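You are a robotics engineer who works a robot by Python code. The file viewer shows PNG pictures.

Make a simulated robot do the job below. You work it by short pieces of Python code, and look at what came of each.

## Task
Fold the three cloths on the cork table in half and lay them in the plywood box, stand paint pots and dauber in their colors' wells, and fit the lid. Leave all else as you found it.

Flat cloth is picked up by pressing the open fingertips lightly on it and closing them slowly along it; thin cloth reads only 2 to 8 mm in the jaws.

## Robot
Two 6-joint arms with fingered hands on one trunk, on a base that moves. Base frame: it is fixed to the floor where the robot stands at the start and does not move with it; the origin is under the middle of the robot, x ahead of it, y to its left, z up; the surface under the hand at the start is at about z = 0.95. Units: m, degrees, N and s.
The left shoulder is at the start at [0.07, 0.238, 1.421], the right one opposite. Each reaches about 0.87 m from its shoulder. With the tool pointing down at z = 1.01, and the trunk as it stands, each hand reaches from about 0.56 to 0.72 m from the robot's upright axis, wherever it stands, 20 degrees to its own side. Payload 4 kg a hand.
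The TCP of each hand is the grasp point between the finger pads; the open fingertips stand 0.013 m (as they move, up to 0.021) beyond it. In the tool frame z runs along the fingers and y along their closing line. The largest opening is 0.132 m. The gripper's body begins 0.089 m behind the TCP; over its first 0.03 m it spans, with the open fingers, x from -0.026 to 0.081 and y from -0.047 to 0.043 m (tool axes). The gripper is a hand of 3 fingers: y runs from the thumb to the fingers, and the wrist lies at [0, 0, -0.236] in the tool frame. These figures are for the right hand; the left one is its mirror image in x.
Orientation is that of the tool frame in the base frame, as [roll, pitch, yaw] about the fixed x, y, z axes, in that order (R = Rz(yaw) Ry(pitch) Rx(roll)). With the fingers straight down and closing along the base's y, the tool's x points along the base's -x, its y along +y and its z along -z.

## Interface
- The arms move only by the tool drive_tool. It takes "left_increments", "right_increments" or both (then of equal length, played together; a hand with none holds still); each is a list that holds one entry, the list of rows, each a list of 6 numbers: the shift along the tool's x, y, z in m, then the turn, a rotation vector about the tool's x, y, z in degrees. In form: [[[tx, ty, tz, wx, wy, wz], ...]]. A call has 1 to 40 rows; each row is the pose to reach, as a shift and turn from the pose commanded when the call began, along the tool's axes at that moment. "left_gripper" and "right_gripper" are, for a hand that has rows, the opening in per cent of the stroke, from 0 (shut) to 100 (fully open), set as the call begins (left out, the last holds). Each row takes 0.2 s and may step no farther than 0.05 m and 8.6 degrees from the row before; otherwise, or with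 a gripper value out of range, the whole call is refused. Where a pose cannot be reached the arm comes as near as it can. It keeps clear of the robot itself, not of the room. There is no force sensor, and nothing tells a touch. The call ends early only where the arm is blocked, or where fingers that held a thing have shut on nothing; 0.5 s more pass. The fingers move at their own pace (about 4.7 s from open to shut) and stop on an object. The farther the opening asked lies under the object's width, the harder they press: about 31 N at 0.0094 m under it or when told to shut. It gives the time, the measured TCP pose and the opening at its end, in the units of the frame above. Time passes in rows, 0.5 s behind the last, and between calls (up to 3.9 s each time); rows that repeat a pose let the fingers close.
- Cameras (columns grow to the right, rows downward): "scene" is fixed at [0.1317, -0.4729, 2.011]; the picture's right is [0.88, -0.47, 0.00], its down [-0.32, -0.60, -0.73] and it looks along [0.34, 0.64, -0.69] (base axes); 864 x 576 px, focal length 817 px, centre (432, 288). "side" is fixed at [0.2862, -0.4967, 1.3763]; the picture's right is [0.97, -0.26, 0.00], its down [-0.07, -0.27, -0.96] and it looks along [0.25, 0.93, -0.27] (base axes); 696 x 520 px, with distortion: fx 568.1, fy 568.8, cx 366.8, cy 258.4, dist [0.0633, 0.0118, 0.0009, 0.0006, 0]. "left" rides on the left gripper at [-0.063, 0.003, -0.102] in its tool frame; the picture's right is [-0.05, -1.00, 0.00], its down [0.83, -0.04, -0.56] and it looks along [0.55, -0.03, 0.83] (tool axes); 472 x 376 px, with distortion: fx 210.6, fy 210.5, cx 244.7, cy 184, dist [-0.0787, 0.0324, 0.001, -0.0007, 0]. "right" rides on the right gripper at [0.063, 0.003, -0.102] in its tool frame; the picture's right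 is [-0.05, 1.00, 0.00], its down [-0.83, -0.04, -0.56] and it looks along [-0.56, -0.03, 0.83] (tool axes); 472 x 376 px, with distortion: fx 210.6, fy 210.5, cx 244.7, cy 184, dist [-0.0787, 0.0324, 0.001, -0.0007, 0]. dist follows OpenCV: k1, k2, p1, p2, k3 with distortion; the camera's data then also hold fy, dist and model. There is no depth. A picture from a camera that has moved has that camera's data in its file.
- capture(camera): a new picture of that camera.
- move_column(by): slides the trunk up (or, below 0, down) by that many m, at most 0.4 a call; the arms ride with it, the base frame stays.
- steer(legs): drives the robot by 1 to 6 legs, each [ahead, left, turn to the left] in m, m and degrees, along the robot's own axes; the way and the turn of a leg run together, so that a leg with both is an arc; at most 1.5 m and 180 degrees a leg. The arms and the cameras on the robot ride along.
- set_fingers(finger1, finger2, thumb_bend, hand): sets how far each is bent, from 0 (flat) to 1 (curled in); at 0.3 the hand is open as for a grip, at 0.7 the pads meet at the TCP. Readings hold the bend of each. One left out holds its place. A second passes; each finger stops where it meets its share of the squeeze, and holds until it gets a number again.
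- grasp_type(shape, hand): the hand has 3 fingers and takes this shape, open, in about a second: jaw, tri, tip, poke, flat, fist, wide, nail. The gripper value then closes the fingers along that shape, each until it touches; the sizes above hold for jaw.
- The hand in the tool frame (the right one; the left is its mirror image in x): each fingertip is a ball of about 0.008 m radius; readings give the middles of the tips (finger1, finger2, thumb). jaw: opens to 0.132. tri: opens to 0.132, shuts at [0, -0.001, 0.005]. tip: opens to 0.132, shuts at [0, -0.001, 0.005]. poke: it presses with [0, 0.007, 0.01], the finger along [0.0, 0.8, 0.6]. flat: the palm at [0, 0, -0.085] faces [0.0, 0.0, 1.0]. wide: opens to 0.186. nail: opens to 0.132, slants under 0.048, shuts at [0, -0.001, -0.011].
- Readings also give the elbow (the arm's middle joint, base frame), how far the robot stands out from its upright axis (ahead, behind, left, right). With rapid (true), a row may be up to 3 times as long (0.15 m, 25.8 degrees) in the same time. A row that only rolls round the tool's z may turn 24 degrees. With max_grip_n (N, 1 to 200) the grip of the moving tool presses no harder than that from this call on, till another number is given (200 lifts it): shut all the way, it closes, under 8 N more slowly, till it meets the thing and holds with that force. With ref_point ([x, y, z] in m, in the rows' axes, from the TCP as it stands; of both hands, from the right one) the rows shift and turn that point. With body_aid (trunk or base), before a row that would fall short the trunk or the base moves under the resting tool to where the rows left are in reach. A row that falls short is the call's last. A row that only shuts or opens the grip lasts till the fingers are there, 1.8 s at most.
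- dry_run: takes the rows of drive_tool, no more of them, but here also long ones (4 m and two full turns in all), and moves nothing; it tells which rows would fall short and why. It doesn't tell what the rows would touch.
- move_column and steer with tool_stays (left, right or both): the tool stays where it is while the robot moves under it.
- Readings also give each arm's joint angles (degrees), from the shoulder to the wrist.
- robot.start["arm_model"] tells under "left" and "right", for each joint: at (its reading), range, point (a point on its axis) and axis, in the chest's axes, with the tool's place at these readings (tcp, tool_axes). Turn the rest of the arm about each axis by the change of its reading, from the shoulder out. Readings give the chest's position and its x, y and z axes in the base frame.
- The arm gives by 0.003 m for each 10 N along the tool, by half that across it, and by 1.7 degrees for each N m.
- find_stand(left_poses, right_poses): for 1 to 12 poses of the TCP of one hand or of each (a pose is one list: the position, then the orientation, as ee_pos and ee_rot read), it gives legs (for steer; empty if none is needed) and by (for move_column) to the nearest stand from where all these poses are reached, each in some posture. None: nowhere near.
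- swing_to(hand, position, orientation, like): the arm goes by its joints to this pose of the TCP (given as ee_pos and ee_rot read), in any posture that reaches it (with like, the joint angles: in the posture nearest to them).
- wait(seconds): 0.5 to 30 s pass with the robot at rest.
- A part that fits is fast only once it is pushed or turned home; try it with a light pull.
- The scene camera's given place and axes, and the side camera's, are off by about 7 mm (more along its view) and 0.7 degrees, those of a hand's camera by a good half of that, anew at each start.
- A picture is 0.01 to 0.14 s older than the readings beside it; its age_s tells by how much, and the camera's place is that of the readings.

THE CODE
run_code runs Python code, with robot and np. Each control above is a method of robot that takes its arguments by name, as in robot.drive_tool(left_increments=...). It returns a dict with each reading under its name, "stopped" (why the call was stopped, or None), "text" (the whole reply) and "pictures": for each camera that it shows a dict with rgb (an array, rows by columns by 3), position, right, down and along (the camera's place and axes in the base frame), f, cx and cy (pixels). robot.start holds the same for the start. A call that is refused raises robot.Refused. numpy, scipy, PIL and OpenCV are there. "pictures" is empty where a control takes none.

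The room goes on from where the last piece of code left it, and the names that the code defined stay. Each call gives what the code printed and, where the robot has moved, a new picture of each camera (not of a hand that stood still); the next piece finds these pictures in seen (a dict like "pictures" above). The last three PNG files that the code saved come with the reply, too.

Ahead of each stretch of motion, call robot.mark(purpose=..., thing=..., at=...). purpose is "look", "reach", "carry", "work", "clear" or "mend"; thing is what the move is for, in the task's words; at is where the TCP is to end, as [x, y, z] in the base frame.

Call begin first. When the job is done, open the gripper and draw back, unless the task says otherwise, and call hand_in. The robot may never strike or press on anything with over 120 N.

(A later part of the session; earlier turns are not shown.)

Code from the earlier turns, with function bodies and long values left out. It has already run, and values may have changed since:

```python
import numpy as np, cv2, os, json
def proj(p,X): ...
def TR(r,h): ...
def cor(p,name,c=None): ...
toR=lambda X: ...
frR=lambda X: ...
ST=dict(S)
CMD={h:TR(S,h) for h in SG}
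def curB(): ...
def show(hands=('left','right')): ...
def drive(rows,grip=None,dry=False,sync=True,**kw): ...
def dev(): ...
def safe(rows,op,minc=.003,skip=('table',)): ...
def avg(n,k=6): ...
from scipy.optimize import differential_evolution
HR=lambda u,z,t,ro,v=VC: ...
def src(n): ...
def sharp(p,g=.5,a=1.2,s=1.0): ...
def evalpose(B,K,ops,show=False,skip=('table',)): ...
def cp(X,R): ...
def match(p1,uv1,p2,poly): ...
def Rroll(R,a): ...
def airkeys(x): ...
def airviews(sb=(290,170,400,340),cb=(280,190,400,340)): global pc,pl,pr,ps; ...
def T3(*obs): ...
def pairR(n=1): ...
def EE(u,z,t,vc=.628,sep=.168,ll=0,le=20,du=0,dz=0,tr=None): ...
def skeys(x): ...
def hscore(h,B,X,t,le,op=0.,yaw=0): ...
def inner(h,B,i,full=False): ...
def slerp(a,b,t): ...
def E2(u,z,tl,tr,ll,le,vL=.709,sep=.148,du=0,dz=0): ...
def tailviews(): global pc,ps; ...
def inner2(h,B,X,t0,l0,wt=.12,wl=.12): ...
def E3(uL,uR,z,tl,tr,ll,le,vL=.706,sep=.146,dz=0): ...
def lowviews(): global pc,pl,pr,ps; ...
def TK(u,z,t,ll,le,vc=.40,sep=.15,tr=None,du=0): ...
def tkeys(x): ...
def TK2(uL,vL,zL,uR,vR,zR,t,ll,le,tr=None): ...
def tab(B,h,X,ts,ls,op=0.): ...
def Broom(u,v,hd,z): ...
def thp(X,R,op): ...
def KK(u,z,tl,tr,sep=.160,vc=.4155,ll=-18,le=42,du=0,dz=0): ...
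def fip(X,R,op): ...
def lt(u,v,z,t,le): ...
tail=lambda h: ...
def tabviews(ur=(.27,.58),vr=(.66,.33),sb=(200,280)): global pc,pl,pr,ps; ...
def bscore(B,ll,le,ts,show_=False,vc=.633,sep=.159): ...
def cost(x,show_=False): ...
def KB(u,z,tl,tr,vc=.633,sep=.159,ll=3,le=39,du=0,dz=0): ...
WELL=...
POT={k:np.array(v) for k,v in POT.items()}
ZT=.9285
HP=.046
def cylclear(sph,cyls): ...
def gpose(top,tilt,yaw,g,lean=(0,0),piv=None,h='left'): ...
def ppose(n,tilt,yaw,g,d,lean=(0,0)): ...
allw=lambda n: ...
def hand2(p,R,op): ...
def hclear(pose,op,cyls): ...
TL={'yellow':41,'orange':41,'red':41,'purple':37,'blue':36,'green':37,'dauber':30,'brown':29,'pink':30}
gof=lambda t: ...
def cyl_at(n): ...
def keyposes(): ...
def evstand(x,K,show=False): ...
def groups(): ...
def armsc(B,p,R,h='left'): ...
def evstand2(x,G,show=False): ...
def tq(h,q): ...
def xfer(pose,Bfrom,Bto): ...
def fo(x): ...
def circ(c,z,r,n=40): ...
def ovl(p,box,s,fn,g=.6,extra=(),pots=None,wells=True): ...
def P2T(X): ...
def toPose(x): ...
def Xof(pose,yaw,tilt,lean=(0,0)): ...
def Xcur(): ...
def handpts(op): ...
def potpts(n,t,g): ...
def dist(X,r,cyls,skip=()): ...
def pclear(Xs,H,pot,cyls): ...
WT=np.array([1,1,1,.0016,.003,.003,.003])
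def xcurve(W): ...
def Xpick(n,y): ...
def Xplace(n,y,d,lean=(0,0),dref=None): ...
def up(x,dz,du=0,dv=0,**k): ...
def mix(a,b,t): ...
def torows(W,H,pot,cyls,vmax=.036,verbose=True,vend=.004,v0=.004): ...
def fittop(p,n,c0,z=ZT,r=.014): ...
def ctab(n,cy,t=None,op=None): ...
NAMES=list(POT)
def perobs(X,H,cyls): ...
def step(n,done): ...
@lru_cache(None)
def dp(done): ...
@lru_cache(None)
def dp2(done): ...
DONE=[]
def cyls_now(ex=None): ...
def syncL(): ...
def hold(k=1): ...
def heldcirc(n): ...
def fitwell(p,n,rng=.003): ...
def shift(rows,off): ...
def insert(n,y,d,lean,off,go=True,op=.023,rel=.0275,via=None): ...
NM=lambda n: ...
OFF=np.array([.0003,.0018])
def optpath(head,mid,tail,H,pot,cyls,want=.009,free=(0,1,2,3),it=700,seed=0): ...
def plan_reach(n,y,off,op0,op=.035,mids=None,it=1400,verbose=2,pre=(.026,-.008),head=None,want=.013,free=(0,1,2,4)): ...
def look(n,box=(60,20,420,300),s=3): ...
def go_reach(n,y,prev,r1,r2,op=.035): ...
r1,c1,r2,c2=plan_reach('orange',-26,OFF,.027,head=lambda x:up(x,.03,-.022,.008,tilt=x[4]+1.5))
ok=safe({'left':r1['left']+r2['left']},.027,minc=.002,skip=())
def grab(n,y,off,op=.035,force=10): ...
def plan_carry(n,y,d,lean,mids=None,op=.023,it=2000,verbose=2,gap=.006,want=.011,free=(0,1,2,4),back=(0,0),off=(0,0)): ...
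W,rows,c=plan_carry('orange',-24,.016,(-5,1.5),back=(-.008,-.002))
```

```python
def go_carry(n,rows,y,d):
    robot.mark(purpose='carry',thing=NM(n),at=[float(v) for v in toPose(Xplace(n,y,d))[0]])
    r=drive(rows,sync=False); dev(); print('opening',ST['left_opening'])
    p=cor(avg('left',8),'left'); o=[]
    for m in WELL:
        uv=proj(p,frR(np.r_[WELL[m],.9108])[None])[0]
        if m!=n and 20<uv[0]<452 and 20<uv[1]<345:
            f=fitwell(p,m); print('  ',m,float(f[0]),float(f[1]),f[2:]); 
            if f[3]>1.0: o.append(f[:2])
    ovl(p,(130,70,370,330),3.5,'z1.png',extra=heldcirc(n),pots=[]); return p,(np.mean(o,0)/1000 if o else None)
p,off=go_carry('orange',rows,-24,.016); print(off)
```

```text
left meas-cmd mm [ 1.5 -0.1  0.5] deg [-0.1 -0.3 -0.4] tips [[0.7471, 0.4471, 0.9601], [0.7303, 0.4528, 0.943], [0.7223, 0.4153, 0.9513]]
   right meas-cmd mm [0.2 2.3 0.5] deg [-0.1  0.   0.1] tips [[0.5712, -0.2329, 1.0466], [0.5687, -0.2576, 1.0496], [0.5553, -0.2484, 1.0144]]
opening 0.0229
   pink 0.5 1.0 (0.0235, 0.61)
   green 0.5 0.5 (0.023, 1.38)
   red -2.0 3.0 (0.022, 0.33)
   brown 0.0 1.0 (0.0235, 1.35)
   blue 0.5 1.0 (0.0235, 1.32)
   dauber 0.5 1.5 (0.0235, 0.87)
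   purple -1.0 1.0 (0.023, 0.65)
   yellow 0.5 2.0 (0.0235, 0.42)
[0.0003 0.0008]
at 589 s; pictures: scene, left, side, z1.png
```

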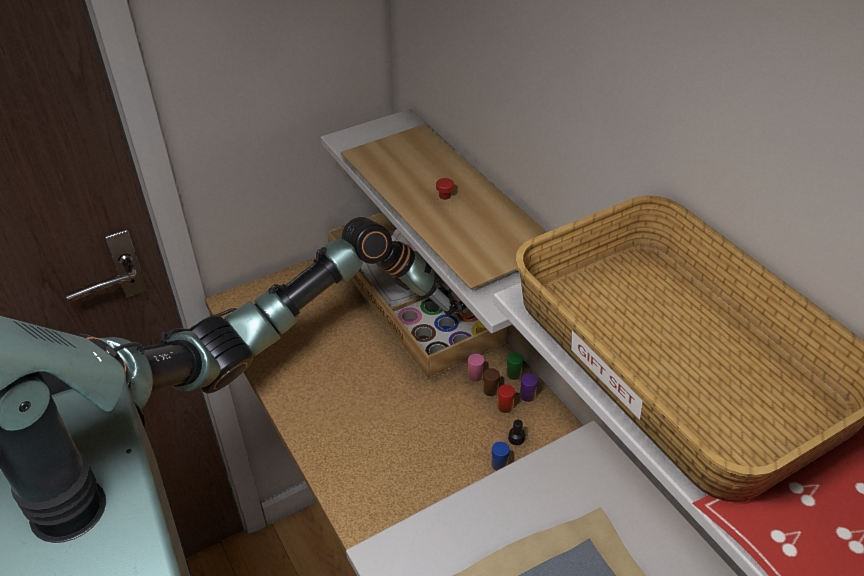

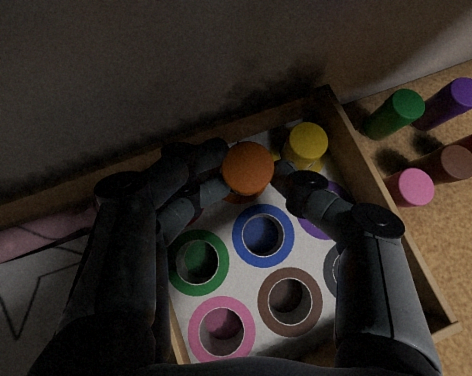

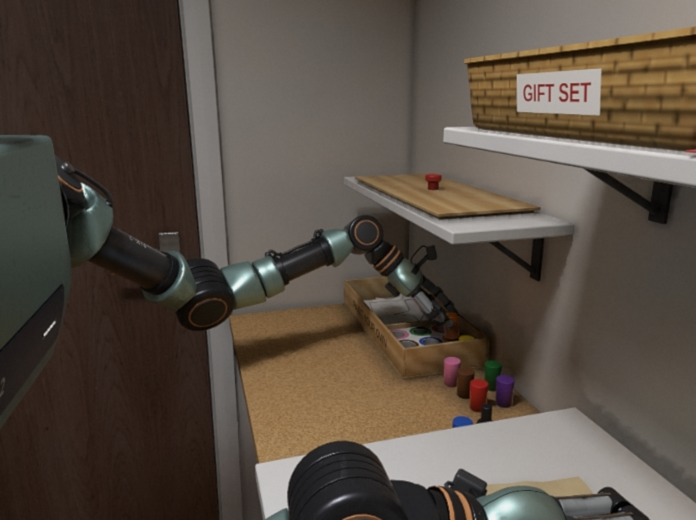

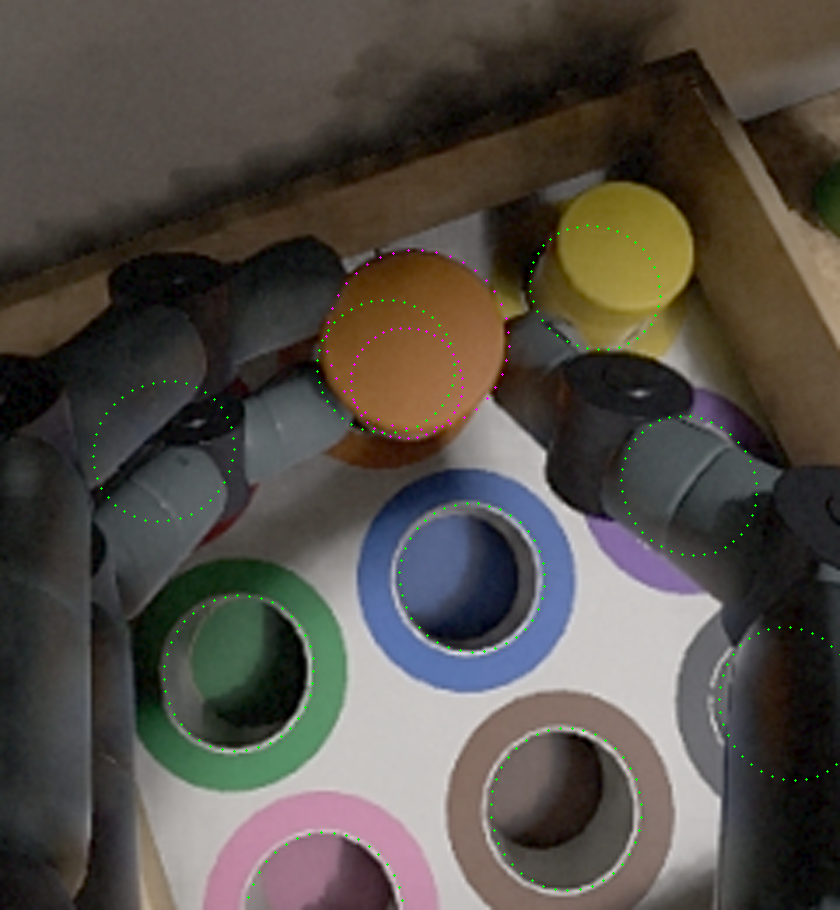

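```python
def insert(n,y,d,lean,off,lean0=None,go=True,op=.023,rel=.0285,minc=.001):
    syncL(); lean0=lean if lean0 is None else lean0; t=TL[n]; H=handpts(op); cy=cyls_now(n); x0=Xcur(); x0[:2]-=off
    lm=tuple((np.array(lean)+np.array(lean0))/2)
    xe=Xplace(n,y,d,lean,d); x1=Xplace(n,y,-.003,lean0,.001); x2=Xplace(n,y,.005,lm,.005)
    W=[x0,x1,x2,xe]
    rows,c=torows(W,H,None,cy,verbose=2,vmax=.01,vend=.003); rows=shift(rows,off)
    print('open',pclear(xe,handpts(rel-.001),None,cy))
    if go and c>minc and safe(rows,op,minc=-.004,skip=()):
        robot.mark(purpose='carry',thing=NM(n),at=[float(v) for v in rows['left'][-1][0]])
        r=drive(rows,sync=False); e=toR(TR(ST,'left')[0]-CMD['left'][0]); print('dev',(e*1000).round(1),'opening',ST['left_opening'])
        pa=cor(avg('left',6),'left'); ovl(pa,(150,80,350,260),3.5,'z1.png',extra=heldcirc(n),pots=[])
        return (not r['stopped']) and np.abs(e).max()<.0018,pa
    return False,None
def release(n,off,rel=.0285):
    robot.mark(purpose='clear',thing=NM(n),at=[float(v) for v in toPose(up(Xcur(),.03,-.015))[0]])
    r=drive(hold(1),{'left':rel},sync=False); print('opening',ST['left_opening']); DONE.append(n)
    p=cor(avg('left',6),'left'); ovl(p,(150,80,350,260),3.5,'z2.png',extra=[circ(WELL[n]+off,.934,.014 if n!='dauber' else .007)],pots=[]); syncL()
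def same(p,q,box=(222,140,280,198)):
    x0,y0,x1,y1=box; a=p['rgb'][y0:y1,x0:x1].astype(float); b=q['rgb'][y0:y1,x0:x1].astype(float); return np.corrcoef(a.ravel(),b.ravel())[0,1]
ok,pa=insert('orange',-24,.016,(-1,0),off,lean0=(-5,1.5)); print(ok,same(p,pa))
if ok and same(p,pa)>.9: release('orange',off)
```

```text
4 rows; min 0.0021 plate lagged 0.0024 plate
    [0.7332 0.4364 0.9521] [-24.   41.4  -4.8   1.4] 0.0147 bback
    [0.7356 0.4361 0.9456] [-24.   41.   -3.6   1. ] 0.0086 bback
    [0.7368 0.4356 0.9377] [-24.   41.   -1.9   0.3] 0.0053 bback
    [0.7373 0.4355 0.9323] [-24.  41.  -1.  -0.] 0.0021 plate
open (array([0.0021]), ['plate'])
  rows 4 {'left': [(0.0011, 'plate', 'tip', 3), (45.7, 3, array([ 40.,  30.,  63.,  46., -69.,  56.]))]} between (0.336, 'sh', 'sh', 0)
dev [ 0.  -0.1 -0.2] opening 0.0229
True 0.5932075273964111
at 590 s; pictures: scene, left, side, z1.png
```

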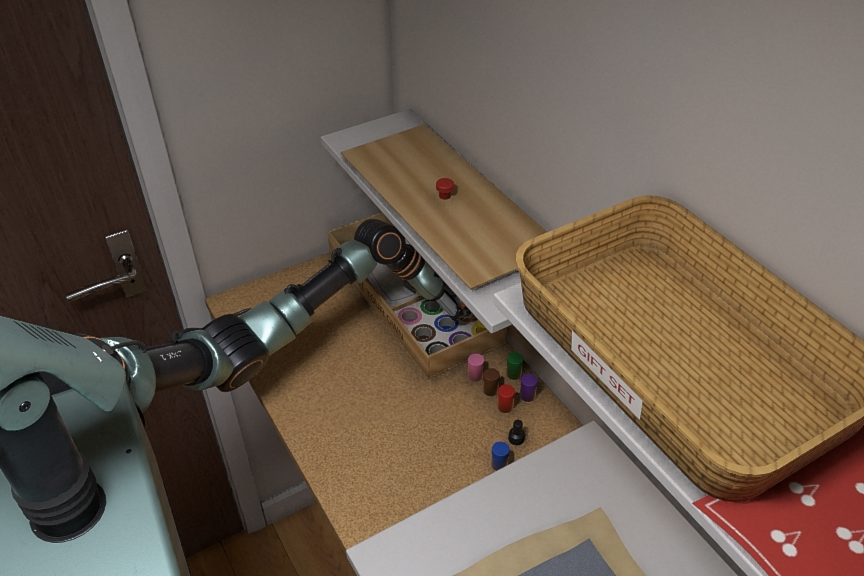

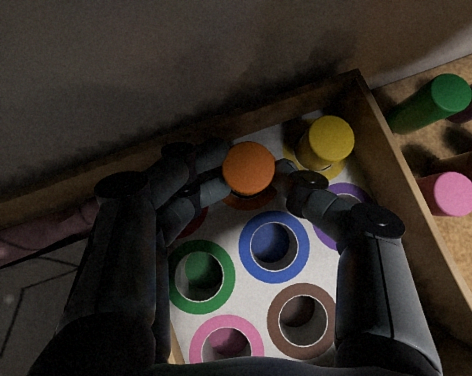

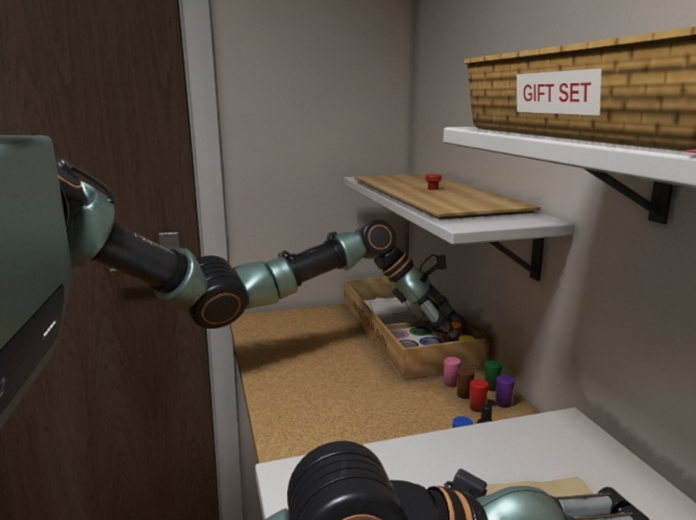

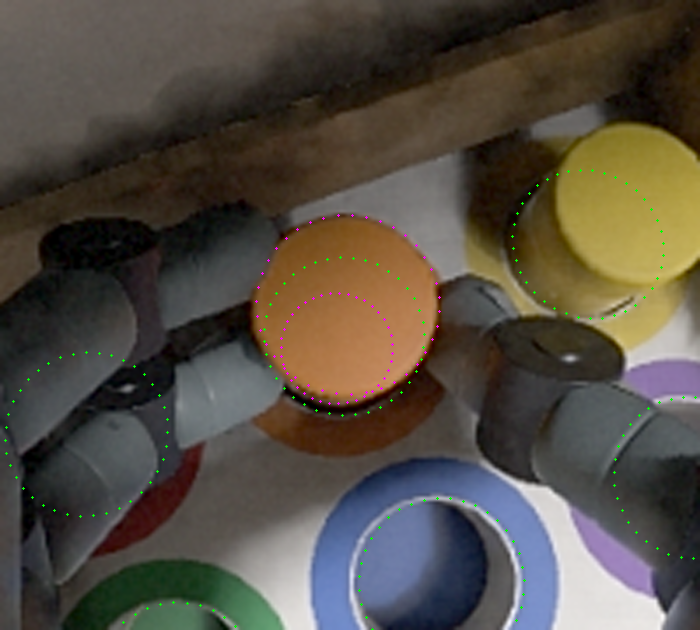

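```python
release('orange',off); OFF=off
n='pink'
for t in (28,30,33,36):
    H=handpts(.033); cy=cyls_now(n); Y=np.arange(56,78,3); X=np.array([Xof(gpose([*POT[n],ZT],t,y,gof(t)),y,t) for y in Y]); c,nm=pclear(X,H,None,cy)
    print(t,[(int(y),round(float(a)*1000,1),b,round(float(armsc(curB(),*toPose(x))[0]),0)) for y,a,b,x in zip(Y,c,nm,X)])
def bestplace(n,t,yr=(-60,60),op=.0275,cy=None,maxlean=6):
    cy=cyls_now(n) if cy is None else cy; H=handpts(op); g=gof(t)
    def f(x):
        X=np.array([Xof(ppose(n,t,x[0],g,d,(x[1],x[2])),x[0],t,(x[1],x[2])) for d in (x[3],x[3]/2,-.004)])
        c=pclear(X,H,None,cy)[0].min(); l=np.hypot(x[1],x[2])
        return -(x[3]-20*max(0,.002-c)-.0003*l-.01*max(0,l-maxlean)-2e-5*abs(x[0]+5)+.2*min(c,.005))
    r=differential_evolution(f,[yr,(-6,6),(-6,6),(.002,.023)],seed=1,maxiter=40,popsize=10,tol=1e-4,polish=False); return r.x.round(4)
for t in (28,30,33): print(t,bestplace('pink',t))
```

```text
opening 0.0276
28 [(56, 3.2, 'bright', 15.0), (59, 4.3, 'bright', 15.0), (62, 5.1, 'bright', 14.0), (65, 4.5, 'br1', 14.0), (68, 1.6, 'br1', 14.0), (71, -1.4, 'br1', 10.0), (74, -4.3, 'br1', 7.0), (77, -7.3, 'br1', 4.0)]
30 [(56, 2.8, 'brown', 18.0), (59, 4.3, 'brown', 17.0), (62, 5.3, 'bright', 16.0), (65, 6.2, 'bright', 16.0), (68, 7.1, 'bright', 13.0), (71, 5.0, 'br1', 10.0), (74, 2.1, 'br1', 7.0), (77, -0.8, 'br1', 3.0)]
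33 [(56, 1.4, 'brown', 20.0), (59, 2.9, 'brown', 20.0), (62, 4.5, 'brown', 19.0), (65, 6.2, 'brown', 16.0), (68, 7.4, 'bright', 13.0), (71, 8.4, 'bright', 10.0), (74, 8.9, 'green', 6.0), (77, 8.5, 'green', 3.0)]
36 [(56, -0.1, 'brown', 22.0), (59, 1.5, 'brown', 22.0), (62, 3.2, 'brown', 19.0), (65, 4.9, 'brown', 16.0), (68, 6.7, 'brown', 12.0), (71, 8.6, 'brown', 9.0), (74, 8.4, 'green', 5.0), (77, 7.9, 'green', 2.0)]
28 [ 7.6744  2.0902 -5.6085  0.0155]
30 [ 8.0247  2.9076 -5.1587  0.0146]
33 [ 6.703   2.8927 -4.7927  0.0129]
at 591 s; pictures: scene, left, side, z2.png
```

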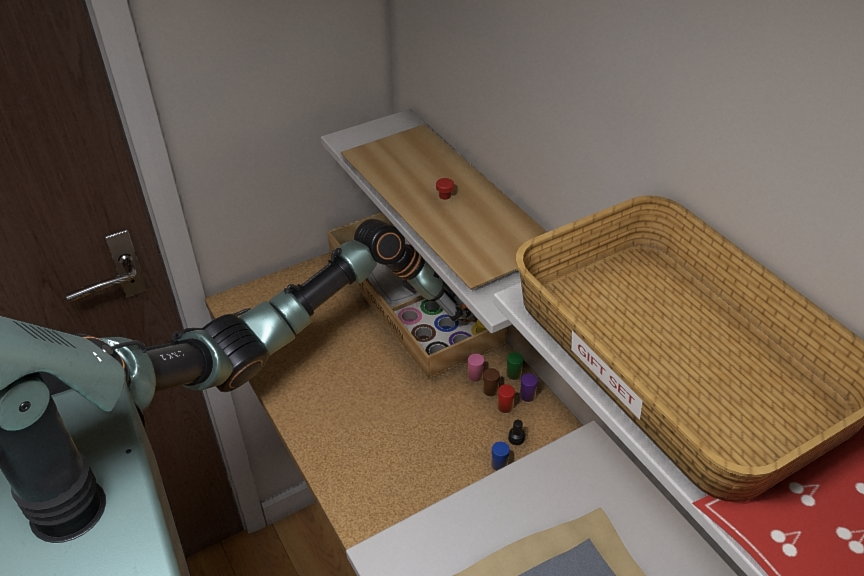

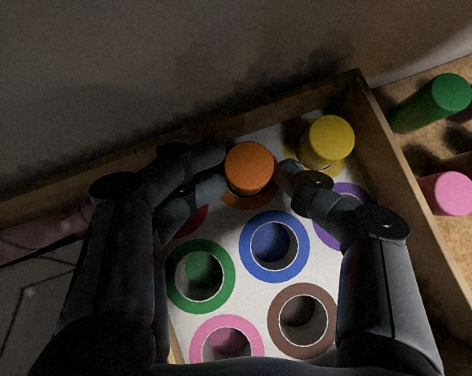

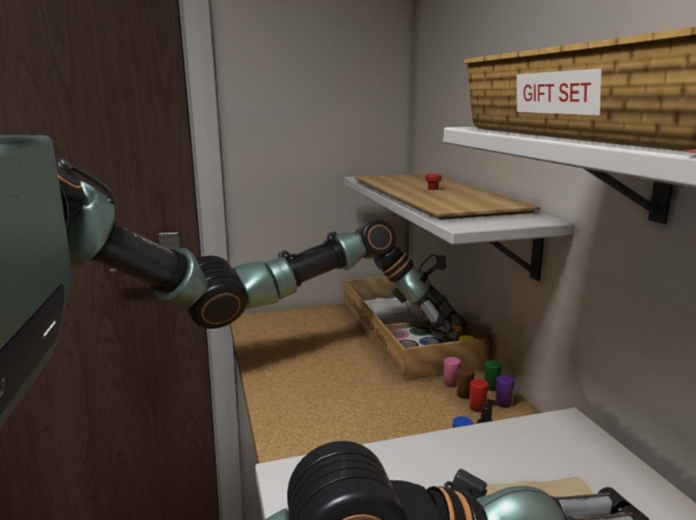

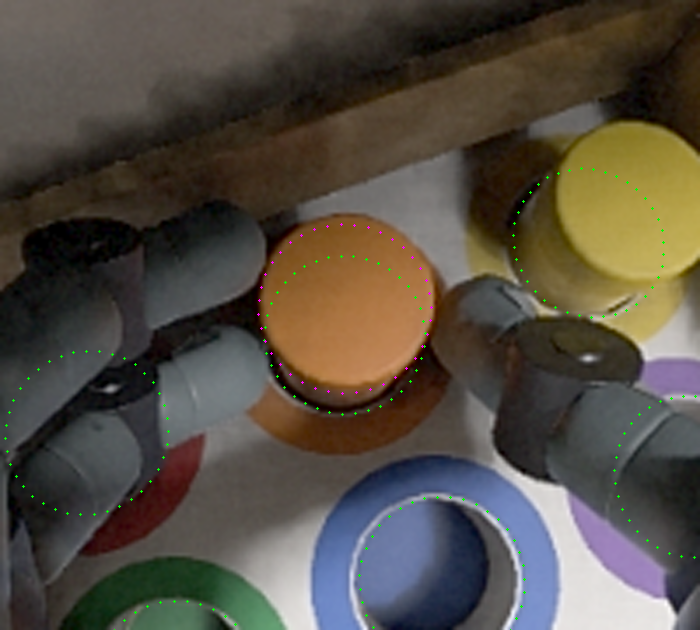

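```python
pnow=cor(avg('left',8),'left')
for z in (.931,.933,.935,.937,.939):
    a=fittop(p,'yellow',WELL['yellow']+off,z); b=fittop(pnow,'yellow',WELL['yellow']+off,z); c=fittop(pnow,'orange',WELL['orange']+off,z)
    print(z,((a[0]-WELL['yellow']-off)*1000).round(1),a[1],((b[0]-WELL['yellow']-off)*1000).round(1),b[1],((c[0]-WELL['orange']-off)*1000).round(1),c[1])
TL['pink']=31
x2=up(Xcur(),.03,-.025,.006,tilt=45); xp=Xpick('pink',65)
print(pclear(np.array([up(xp,dz,du,dv) for dz,du,dv in((.01,0,0),(.015,0,0),(.02,-.004,-.006),(.026,-.004,-.008))]),handpts(.033),None,cyls_now()))
```

```text
0.931 [ 0.5 -2.5] 1.11 [ 0.5 -3. ] 1.2 [ 1.5 -1.5] 1.14
0.933 [-0.  -1.5] 1.2 [-0.  -1.5] 1.31 [ 1.5 -1. ] 1.23
0.935 [-0.5 -0.5] 1.25 [-0.5 -0.5] 1.33 [ 1. -1.] 1.28
0.937 [-1.   0.5] 1.27 [-0.5  1. ] 1.34 [ 0.5 -0.5] 1.28
0.939 [-1.5  1.5] 1.24 [-1.  2.] 1.27 [0.5 0. ] 1.25
(array([ 0.002, -0.003, -0.008, -0.014]), ['shelf', 'shelf', 'shelf', 'shelf'])
at 591 s; pictures: none, as the robot has not moved
```

```python
def cyls_now(ex=None):
    c={}
    for m in NAMES:
        if m==ex: continue
        c[m+('W' if m in DONE else '')]=(WELL[m] if m in DONE else POT[m],.937 if m in DONE else ZT,(.0145 if m in DONE else .014) if m!='dauber' else .008)
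        if m=='dauber' and m not in DONE: c['dbase']=(POT[m],.901,.0135)
    return c
def plan_reach(n,y,off,op0,op=.035,mids=None,it=1400,verbose=2,pre=(.026,-.008),head=None,want=.013,free=(0,1,2,4),xa=None):
    cy=cyls_now(); x0=Xcur(); x0[:2]-=off; xp=Xpick(n,y); a=np.radians(y); xa=up(xp,pre[0],pre[1]*np.cos(a),pre[1]*np.sin(a)) if xa is None else xa
    H0=handpts(op0); H=handpts(op)
    b=np.radians(x0[3]); x2=up(x0,.034,-.012*np.cos(b),-.012*np.sin(b)) if head is None else head(x0); x1=mix(x0,x2,.35); x1[:2]=mix(x0,x2,.15)[:2]
    W1=optpath([x0],[x1],[x2],H0,None,cy,want=.006,it=200,free=(0,1,2))
    r1,c1=torows(W1,H0,None,cy,verbose=verbose,vend=.008)
    if mids is None:
        m1=mix(x2,xa,.35); m1[0]=min(m1[0],.68); m1[2]=.975; m2=mix(x2,xa,.72); m2[0]=min(m2[0],.70); m2[2]=.965; mids=[m1,m2]
    elif callable(mids): mids=mids(x2,xa)
    W2=optpath([x2],mids,[xa],H,None,cy,want=want,it=it,free=free); r2,c2=torows(W2,H,None,cy,verbose=verbose,v0=.008)
    k=len(r2['left']); r2={'left':[(p_+frR(np.r_[off*(1-(i+1)/k),0]),R_) for i,(p_,R_) in enumerate(r2['left'])]}
    return shift(r1,off),c1,r2,c2
H=handpts(.033); cy=cyls_now()
def f(x):
    xa=xp+np.r_[x[:3],x[3],x[4],0,0]; X=np.array([mix(xp,xa,t) for t in np.linspace(0,1,9)]); c=pclear(X,H,None,cy)[0]
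    return -min(c[-1],.009)-2*min(c.min(),.0035)+.02*np.linalg.norm(x*WT[:5])
rs=differential_evolution(f,[(-.01,.01),(-.02,.01),(.022,.03),(-10,5),(0,16)],seed=1,maxiter=30,popsize=10,polish=False); print(rs.x.round(4)); xa=xp+np.r_[rs.x,0,0]
print(pclear(np.array([mix(xp,xa,t) for t in np.linspace(0,1,9)]),H,None,cy))
def mids(a,b):
    m1=mix(a,b,.35); m1[:3]=[.69,.39,.985]; m1[4]=48; m2=mix(a,b,.75); m2[:3]=[.675,.325,.975]; m2[4]=50; return [m1,m2]
r1,c1,r2,c2=plan_reach('pink',65,OFF,.0276,op=.033,head=lambda x:up(x,.03,-.025,.002,tilt=46),xa=xa,mids=mids,want=.011)
ok=safe({'left':r1['left']+r2['left']},.03,minc=.001,skip=())
```

```text
[-0.0064 -0.0102  0.0227  1.3758  9.4044]
(array([0.004 , 0.0037, 0.0036, 0.0038, 0.0039, 0.0046, 0.006 , 0.0079, 0.0094]), ['pink', 'pink', 'pink', 'pink', 'pink', 'pink', 'pink', 'pink', 'brown'])
5 rows; min 0.0 orangeW lagged -0.0 orangeW
    [0.7353 0.4363 0.9376] [-24.   42.2  -0.2  -0.5] 0.0011 orangeW
    [0.7326 0.4369 0.9434] [-24.   42.6  -0.2  -0.5] 0.0024 orangeW
    [0.7288 0.4374 0.9493] [-24.   43.2  -0.2  -0.5] 0.0037 orangeW
    [0.7212 0.4375 0.9567] [-24.   44.4  -0.2  -0.5] 0.0089 orangeW
    [0.7122 0.4376 0.9619] [-24.   46.   -0.2  -0.5] 0.0124 shelf
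19 rows; min 0.0094 brown lagged 0.0096 brown
    [0.7106 0.4315 0.9652] [-21.3  46.   -0.2  -0.5] 0.012 shelf
    [0.7082 0.4221 0.9699] [-17.   46.1  -0.2  -0.5] 0.0129 shelf
    [0.7055 0.4117 0.9744] [-12.   46.3  -0.2  -0.5] 0.0156 shelf
    [0.7023 0.3997 0.9785] [-6.  46.5 -0.2 -0.4] 0.0197 shelf
    [0.6987 0.3862 0.9814] [ 1.3 46.7 -0.2 -0.4] 0.0241 shelf
    [0.6953 0.3732 0.9823] [ 8.7 47.  -0.2 -0.3] 0.0247 shelf
    [0.6921 0.3605 0.9812] [16.1 47.5 -0.1 -0.3] 0.0242 shelf
    [0.6892 0.349  0.9793] [23.1 48.  -0.1 -0.3] 0.0194 bright
    [0.687  0.3403 0.9771] [28.8 48.4 -0.1 -0.2] 0.0142 bright
    [0.6851 0.3335 0.9751] [33.4 48.7 -0.1 -0.2] 0.012 bright
    [0.6835 0.3281 0.9731] [37.5 48.9 -0.1 -0.2] 0.011 bright
    [0.6819 0.3233 0.9709] [41.7 49.1 -0.1 -0.1] 0.0119 bright
    [0.6801 0.3188 0.9681] [46.3 49.  -0.1 -0.1] 0.0141 shelf
    [0.6782 0.3146 0.9643] [51.  48.1 -0.  -0.1] 0.0126 shelf
    [0.6766 0.311  0.9601] [55.2 46.7 -0.  -0.1] 0.0122 shelf
    [0.675  0.3081 0.9554] [59.1 44.9 -0.  -0. ] 0.0117 shelf
    [0.6736 0.306  0.9506] [62.6 42.9 -0.  -0. ] 0.011 shelf
    [0.6727 0.305  0.9469] [65.1 41.3 -0.  -0. ] 0.0105 shelf
    [0.6722 0.3047 0.9449] [66.4 40.4 -0.   0. ] 0.0094 brown
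  rows 24 {'left': [(0.0041, 'bback', 'tip', 0), (3.9, 18, array([ 35., -11.,  81., -50., -86., 140.]))]} between (0.2903, 'wrist', 'cam', 20)
at 591 s; pictures: scene, side
```

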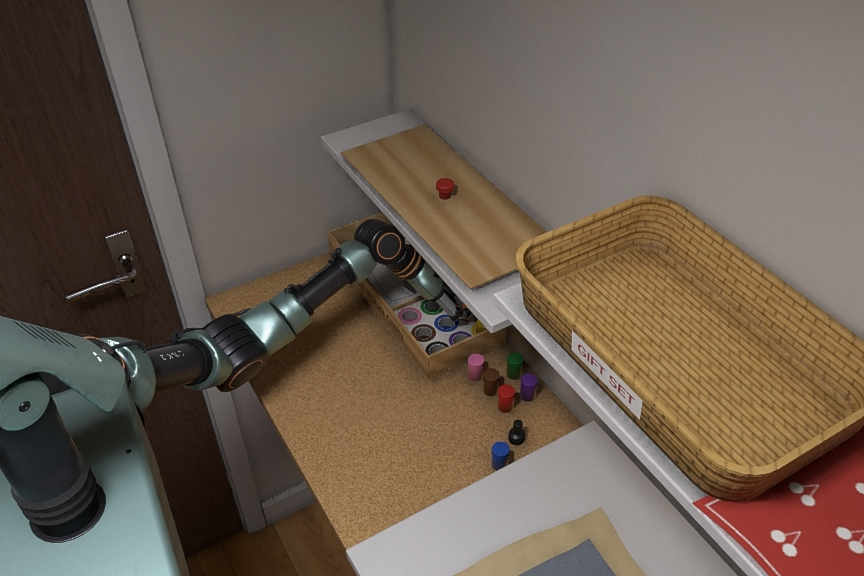

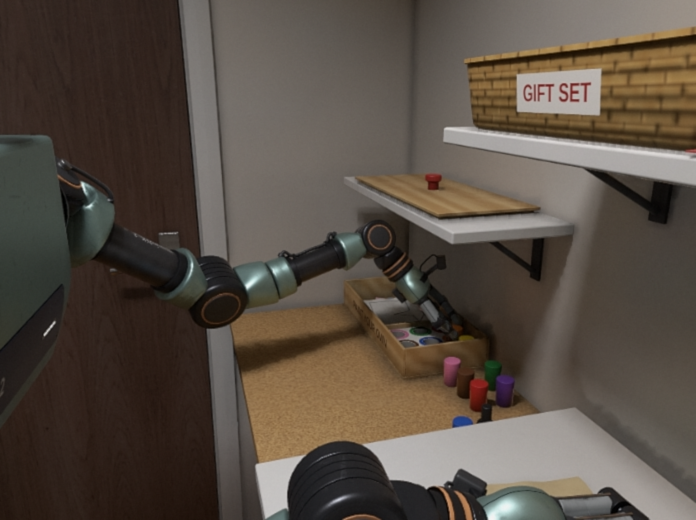

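```python
if ok: p=go_reach('pink',65,'orange',r1,r2,op=.033); show()
```

```text
left meas-cmd mm [ 0.4 -0.9  0.1] deg [-0.   0.3 -0.1] tips [[0.6554, 0.3246, 0.9487], [0.6486, 0.308, 0.9336], [0.6972, 0.2964, 0.9419]]
   right meas-cmd mm [0.1 1.2 0.2] deg [-0.  -0.   0.1] tips [[0.5711, -0.234, 1.0463], [0.5685, -0.2587, 1.0493], [0.5551, -0.2495, 1.0141]]
   pink [3. 0.] 1.31
   green [1.5 0. ] 0.71
   brown [2. 0.] 0.76
   red [2. 0.] 0.91
   purple [-4.   0.5] 0.56
t 597.0 stopped None base [-0.0184, 0.0629, -2.5] chest [-0.0176  0.0638 -2.2006  1.2495]
  left room [0.6726 0.3038 0.945 ] z-axis [ 0.257  0.593 -0.763] y-axis [-0.916  0.402  0.004] open 0.0325 q [ 44.6 -10.7  65.3 -47.2 -96.5 156.2] tips [[-0.0116, 0.0241, 0.0051], [0.0118, 0.0236, 0.005], [-0.0004, -0.0255, 0.0043]]
  right room [ 0.5587 -0.2473  1.0331] z-axis [ 0.923 -0.113 -0.368] y-axis [0.376 0.063 0.924] open 0.0211 q [  4.1   6.8 127.7   0.7 -63.4   0.4] tips [[0.0129, 0.0177, 0.005], [-0.0121, 0.0179, 0.0044], [-0.0005, -0.0191, 0.0039]]
at 597 s; pictures: scene, left, side, z1.png
```

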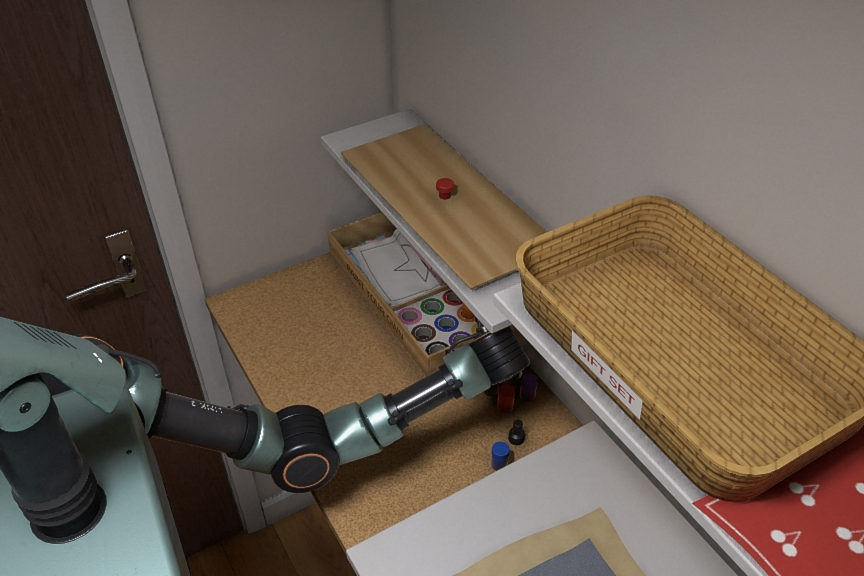

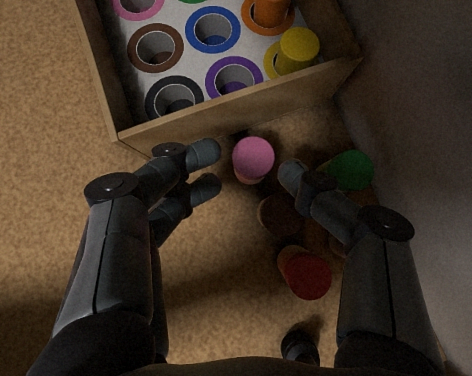

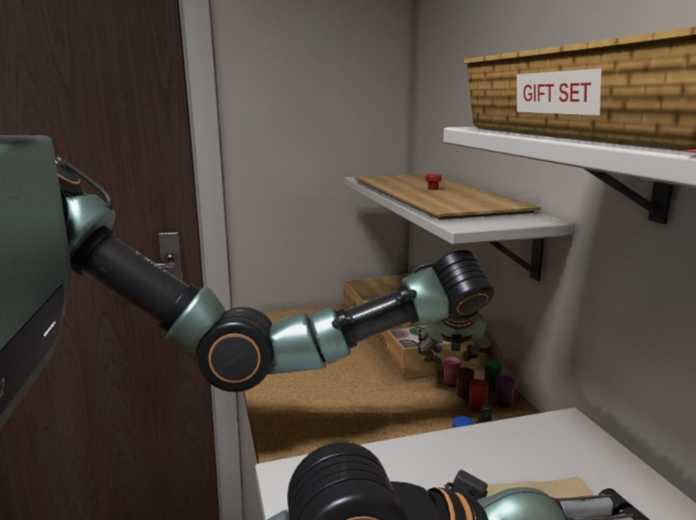

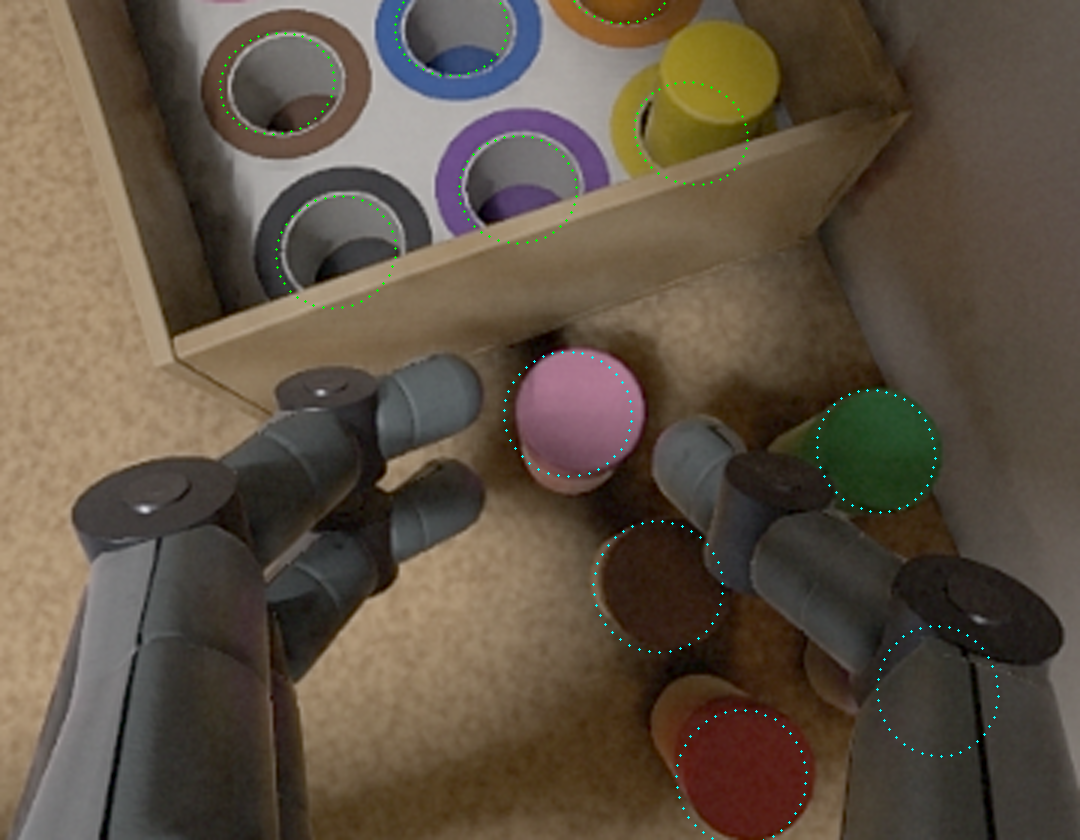

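```python
POT['pink']=POT['pink']+[.0008,0]
def grab(n,y,off,op=.035,force=10,straight=False):
    syncL(); x0=Xcur(); x0[:2]-=off; xp=Xpick(n,y); H=handpts(op); xm=mix(x0,xp,.5)
    if not straight: xm[:2]=mix(x0,xp,.65)[:2]
    rows,c=torows([x0,xm,xp],H,None,cyls_now(),verbose=2,vend=.003); rows=shift(rows,off)
    if c>.0015 and safe(rows,op,minc=-.001,skip=()):
        robot.mark(purpose='reach',thing=NM(n),at=[float(v) for v in rows['left'][-1][0]])
        r=drive(rows,sync=False)
        if r['stopped']: return
        r=drive(hold(1),{'left':0},sync=False,max_grip_n=force); dev(); print('opening',ST['left_opening'])
        p=cor(avg('left',6),'left'); ovl(p,(160,90,340,250),4,'z1.png',extra=heldcirc(n),pots=[]); syncL(); return True
OFF=np.array([.002,0])
if grab('pink',66,OFF,op=.0325,straight=True):
    x0=Xcur(); x0[:2]-=OFF
    m=[np.r_[.66,.308,.94,50,39,0,0],np.r_[.635,.322,.985,25,38,0,0],np.r_[.632,.365,1.0,15,33,1,-2],np.r_[.638,.45,.98,10,31,2,-4]]
    W,rows,c=plan_carry('pink',8,.014,(2.9,-5),mids=m,off=OFF,it=2400,want=.01); print(safe(rows,.023,minc=-1,skip=()))
```

```text
6 rows; min 0.0029 pink lagged 0.0029 pink
    [0.6722 0.3058 0.9409] [66.2 38.6  0.2 -0.1] 0.0061 pink
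    [0.674  0.3081 0.9361] [66.2 36.7  0.1 -0.1] 0.0035 pink
    [0.6754 0.3099 0.9324] [66.1 35.2  0.1 -0. ] 0.0029 pink
    [0.6768 0.3116 0.9289] [66.1 33.7  0.1 -0. ] 0.0031 pink
    [0.6783 0.3134 0.9251] [66.  32.2  0.  -0. ] 0.0034 pink
    [0.6794 0.3148 0.9222] [66. 31.  0. -0.] 0.0037 pink
  rows 6 {'left': [(0.0057, 'bright', 'tip', 5), (8.0, 0, array([ 45., -10.,  65., -45., -97., 156.]))]} between (0.3059, 'wrist', 'cam', 0)
   left meas-cmd mm [-0.1  0.3  0.4] deg [-0.1 -0.2  0.2] tips [[0.6694, 0.3348, 0.9249], [0.6606, 0.3155, 0.9118], [0.6999, 0.3095, 0.9197]]
   right meas-cmd mm [0.1 1.4 0.3] deg [-0.  -0.   0.1] tips [[0.5711, -0.2338, 1.0464], [0.5686, -0.2585, 1.0494], [0.5551, -0.2493, 1.0142]]
opening 0.0216
24 rows; min 0.0028 shelf lagged 0.0043 shelf
    [0.6793 0.3151 0.9303] [66.2 31.  -0.2  0.1] 0.0039 shelf
    [0.6796 0.3148 0.933 ] [65.3 32.1 -0.1  0.1] 0.0033 shelf
    [0.6799 0.3142 0.9341] [64.1 33.5 -0.1  0.1] 0.0051 shelf
    [0.6804 0.3135 0.9351] [62.4 35.4 -0.1  0. ] 0.0082 shelf
    [0.6811 0.3126 0.9363] [60.  37.8 -0.1  0. ] 0.0099 bright
    [0.6817 0.3118 0.9376] [57.3 40.3 -0.   0. ] 0.0102 brown
    [0.6823 0.311  0.9392] [54.4 42.4 -0.   0. ] 0.01 brown
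    [0.6826 0.3105 0.9414] [51.  43.8 -0.   0. ] 0.0103 brown
    [0.6821 0.3107 0.9458] [47.1 43.9  0.   0. ] 0.0118 bright
    [0.6799 0.312  0.9528] [42.7 43.8  0.   0. ] 0.0134 shelf
    [0.6771 0.3137 0.9602] [38.6 43.7  0.   0. ] 0.0105 shelf
    [0.6743 0.3157 0.9671] [35.  43.6  0.   0. ] 0.0102 shelf
    [0.6711 0.3183 0.9746] [31.1 43.5  0.   0. ] 0.0125 shelf
    [0.6675 0.3222 0.9826] [26.6 43.2  0.   0. ] 0.0119 pot:bright
    [0.6651 0.3277 0.9882] [22.7 42.9  0.1 -0.1] 0.0102 pot:bright
    [0.6634 0.3369 0.993 ] [19.2 42.1  0.4 -0.7] 0.0107 pot:bright
    [0.661  0.3535 0.9971] [15.5 40.6  0.9 -1.8] 0.0134 pot:bright
    [0.6575 0.3757 0.9945] [13.4 38.7  1.3 -2.5] 0.0159 pot:bright
    [0.6535 0.4023 0.9862] [11.9 36.5  1.5 -3.1] 0.0174 shelf
    [0.65   0.4259 0.9775] [10.9 34.5  1.7 -3.6] 0.0141 shelf
    [0.647  0.4458 0.9701] [10.  33.1  2.  -4. ] 0.012 shelf
    [0.6441 0.4634 0.9638] [ 9.  32.   2.4 -4.5] 0.0108 shelf
    [0.642  0.4759 0.959 ] [ 8.3 31.3  2.7 -4.8] 0.0075 pot:plate
    [0.6408 0.4823 0.9563] [ 8.  31.   2.9 -5. ] 0.0048 pot:plate
  rows 24 {'left': [(0.0021, 'shelf', 'wrist', 1), (6.0, 7, array([ 37., -10.,  76., -45., -87., 141.]))]} between (0.3035, 'wrist', 'cam', 7)
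True
at 600 s; pictures: scene, left, side, z1.png
```

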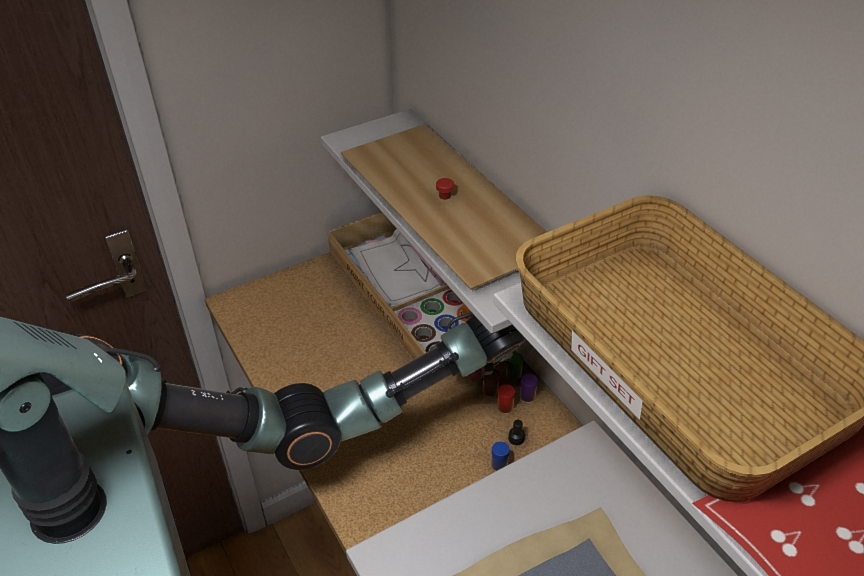

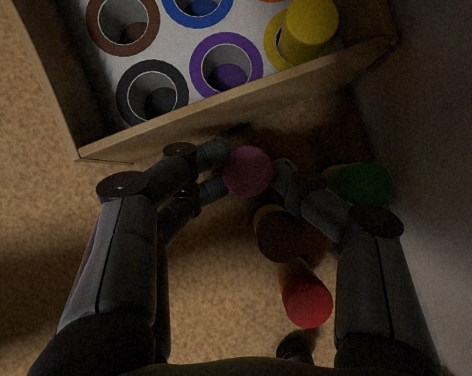

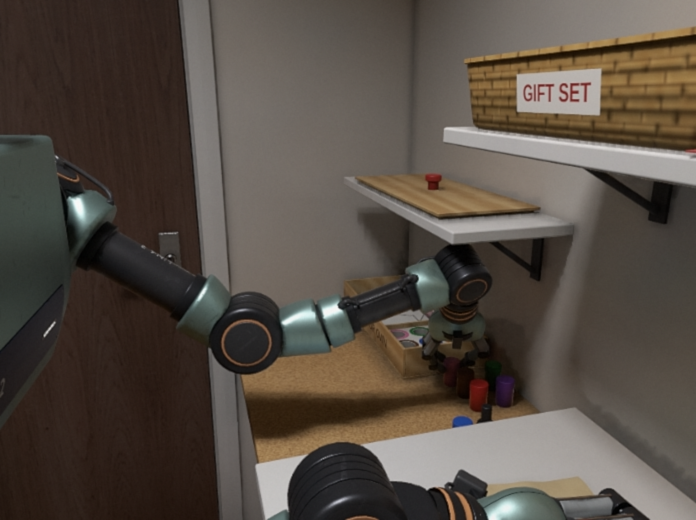

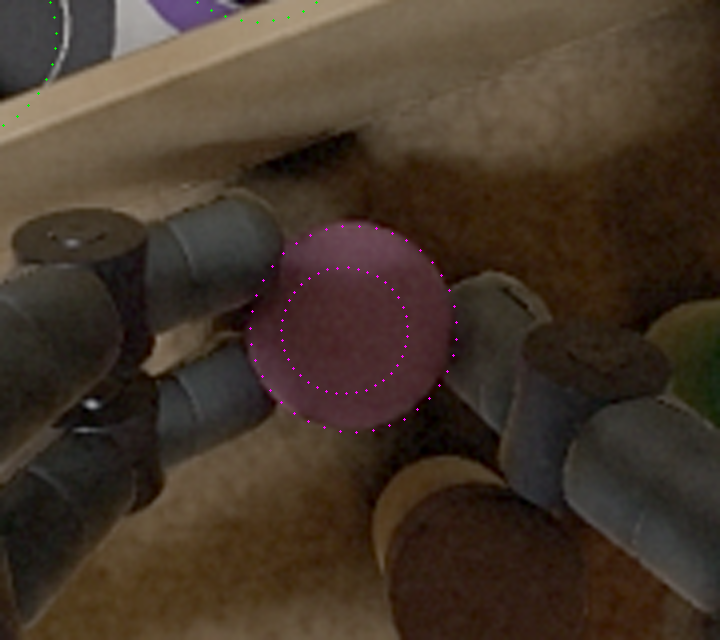

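```python
def plan_carry(n,y,d,lean,mids=None,op=.023,it=2000,verbose=2,gap=.006,want=.011,free=(0,1,2,4),back=(0,0),off=(0,0),first=None):
    t=TL[n]; H=handpts(op); pot=potpts(n,t,gof(t)); cy=cyls_now(n); x0=Xcur(); x0[:2]-=off; xe=Xplace(n,y,-gap,lean,.002); xe[:2]+=back
    zc=.9445+.008+HP-gof(t)+.0045*np.cos(np.radians(t))
    if mids is None:
        uc=min(x0[0],.69); uw=min(xe[0],.69)
        m1=mix(x0,xe,.15); m1[:3]=[uc,x0[1]+.15*(.345-x0[1]),zc-.025]
        m2=mix(x0,xe,.55); m2[:3]=[min(uc,uw),.345,zc]
        m3=mix(x0,xe,.82); m3[:3]=[uw,max(.385,xe[1]-.02),zc-.015]
        mids=[m1,m2,m3]
    W=optpath([x0,up(x0,.008) if first is None else first(x0)],mids,[xe],H,pot,cy,want=want,it=it,free=free)
    rows,c=torows(W,H,pot,cy,verbose=verbose); k=len(rows['left'])
    rows={'left':[(p_+frR(np.r_[np.array(off)*(1-(i+1)/k),0]),R_) for i,(p_,R_) in enumerate(rows['left'])]}
    return W,rows,c
m=[np.r_[.675,.310,.945,48,42,0,0],np.r_[.655,.322,.983,26,41,0,0],np.r_[.65,.362,.998,15,37,1,-2],np.r_[.645,.44,.975,10,33,2,-4]]
W,rows,c=plan_carry('pink',8,.014,(2.9,-5),mids=m,off=OFF,it=2400,want=.011,first=lambda x:up(x,.007,-.001,-.001,tilt=x[4]+3.2,yaw=x[3]-2.5))
if safe(rows,.023,minc=.005,skip=()) and c>.004: p,off=go_carry('pink',rows,8,.014); print(off)
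```

```text
21 rows; min 0.0048 pot:plate lagged 0.005 pot:plate
    [0.679  0.3147 0.9256] [65.2 32.5 -0.2  0.1] 0.0076 brown
    [0.678  0.3139 0.9311] [63.1 34.8 -0.2  0.1] 0.0088 brown
    [0.6767 0.313  0.9369] [61.  37.5 -0.1  0.1] 0.0097 bright
    [0.6751 0.3119 0.9433] [58.5 40.2 -0.1  0. ] 0.011 bright
    [0.673  0.3108 0.9506] [55.5 43.1 -0.1  0. ] 0.0116 shelf
    [0.6706 0.3099 0.958 ] [52.3 45.4 -0.   0. ] 0.011 shelf
    [0.6678 0.3094 0.9652] [48.5 46.7 -0.   0. ] 0.0111 shelf
    [0.6648 0.3105 0.9715] [44.6 46.5  0.   0. ] 0.0114 shelf
    [0.6613 0.3137 0.9776] [40.1 46.   0.   0. ] 0.0146 shelf
    [0.6571 0.3189 0.9839] [35.1 45.1  0.   0. ] 0.0136 pot:bright
    [0.6535 0.3245 0.9885] [30.7 44.3  0.   0. ] 0.0121 pot:bright
    [0.6502 0.3307 0.9918] [26.7 43.3  0.   0. ] 0.0113 pot:bright
    [0.6472 0.3385 0.9936] [22.8 42.1  0.1 -0.2] 0.011 pot:bright
    [0.6443 0.3487 0.9951] [19.2 40.7  0.4 -0.8] 0.0116 pot:bright
    [0.6416 0.3638 0.9961] [15.6 38.8  0.9 -1.8] 0.0128 pot:bright
    [0.6399 0.3888 0.9924] [12.8 36.4  1.3 -2.7] 0.0257 pot:bright
    [0.6388 0.4189 0.9814] [10.9 34.   1.7 -3.6] 0.0235 shelf
    [0.6386 0.4441 0.9719] [ 9.6 32.5  2.1 -4.2] 0.0178 shelf
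    [0.6393 0.4631 0.9645] [ 8.7 31.6  2.5 -4.6] 0.0132 pot:plate
    [0.6402 0.4758 0.9592] [ 8.2 31.2  2.8 -4.9] 0.0077 pot:plate
    [0.6408 0.4823 0.9563] [ 8.  31.   2.9 -5. ] 0.0048 pot:plate
  rows 21 {'left': [(0.0077, 'bright', 'tip', 0), (3.2, 6, array([ 33., -12.,  85., -47., -87., 136.]))]} between (0.2954, 'wrist', 'cam', 5)
   left meas-cmd mm [-0.1  1.1  0. ] deg [-0.   0.1  0.1] tips [[0.6513, 0.5036, 0.9598], [0.6296, 0.502, 0.9477], [0.6455, 0.465, 0.9515]]
   right meas-cmd mm [0.1 2.2 0.5] deg [-0.1  0.   0.1] tips [[0.5711, -0.2329, 1.0466], [0.5686, -0.2577, 1.0496], [0.5551, -0.2485, 1.0144]]
opening 0.0216
   green 1.0 0.0 (0.023, 1.4)
   red 1.0 -0.5 (0.023, 1.5)
   brown 1.0 0.5 (0.0235, 0.92)
   blue 1.0 0.5 (0.023, 1.4)
   orange 1.0 0.5 (0.023, 0.93)
   dauber 1.0 0.5 (0.0235, 1.04)
   purple 1.0 1.0 (0.0235, 1.21)
   yellow 2.0 1.0 (0.0235, 0.61)
[0.001  0.0003]
at 605 s; pictures: scene, left, side, z1.png
```

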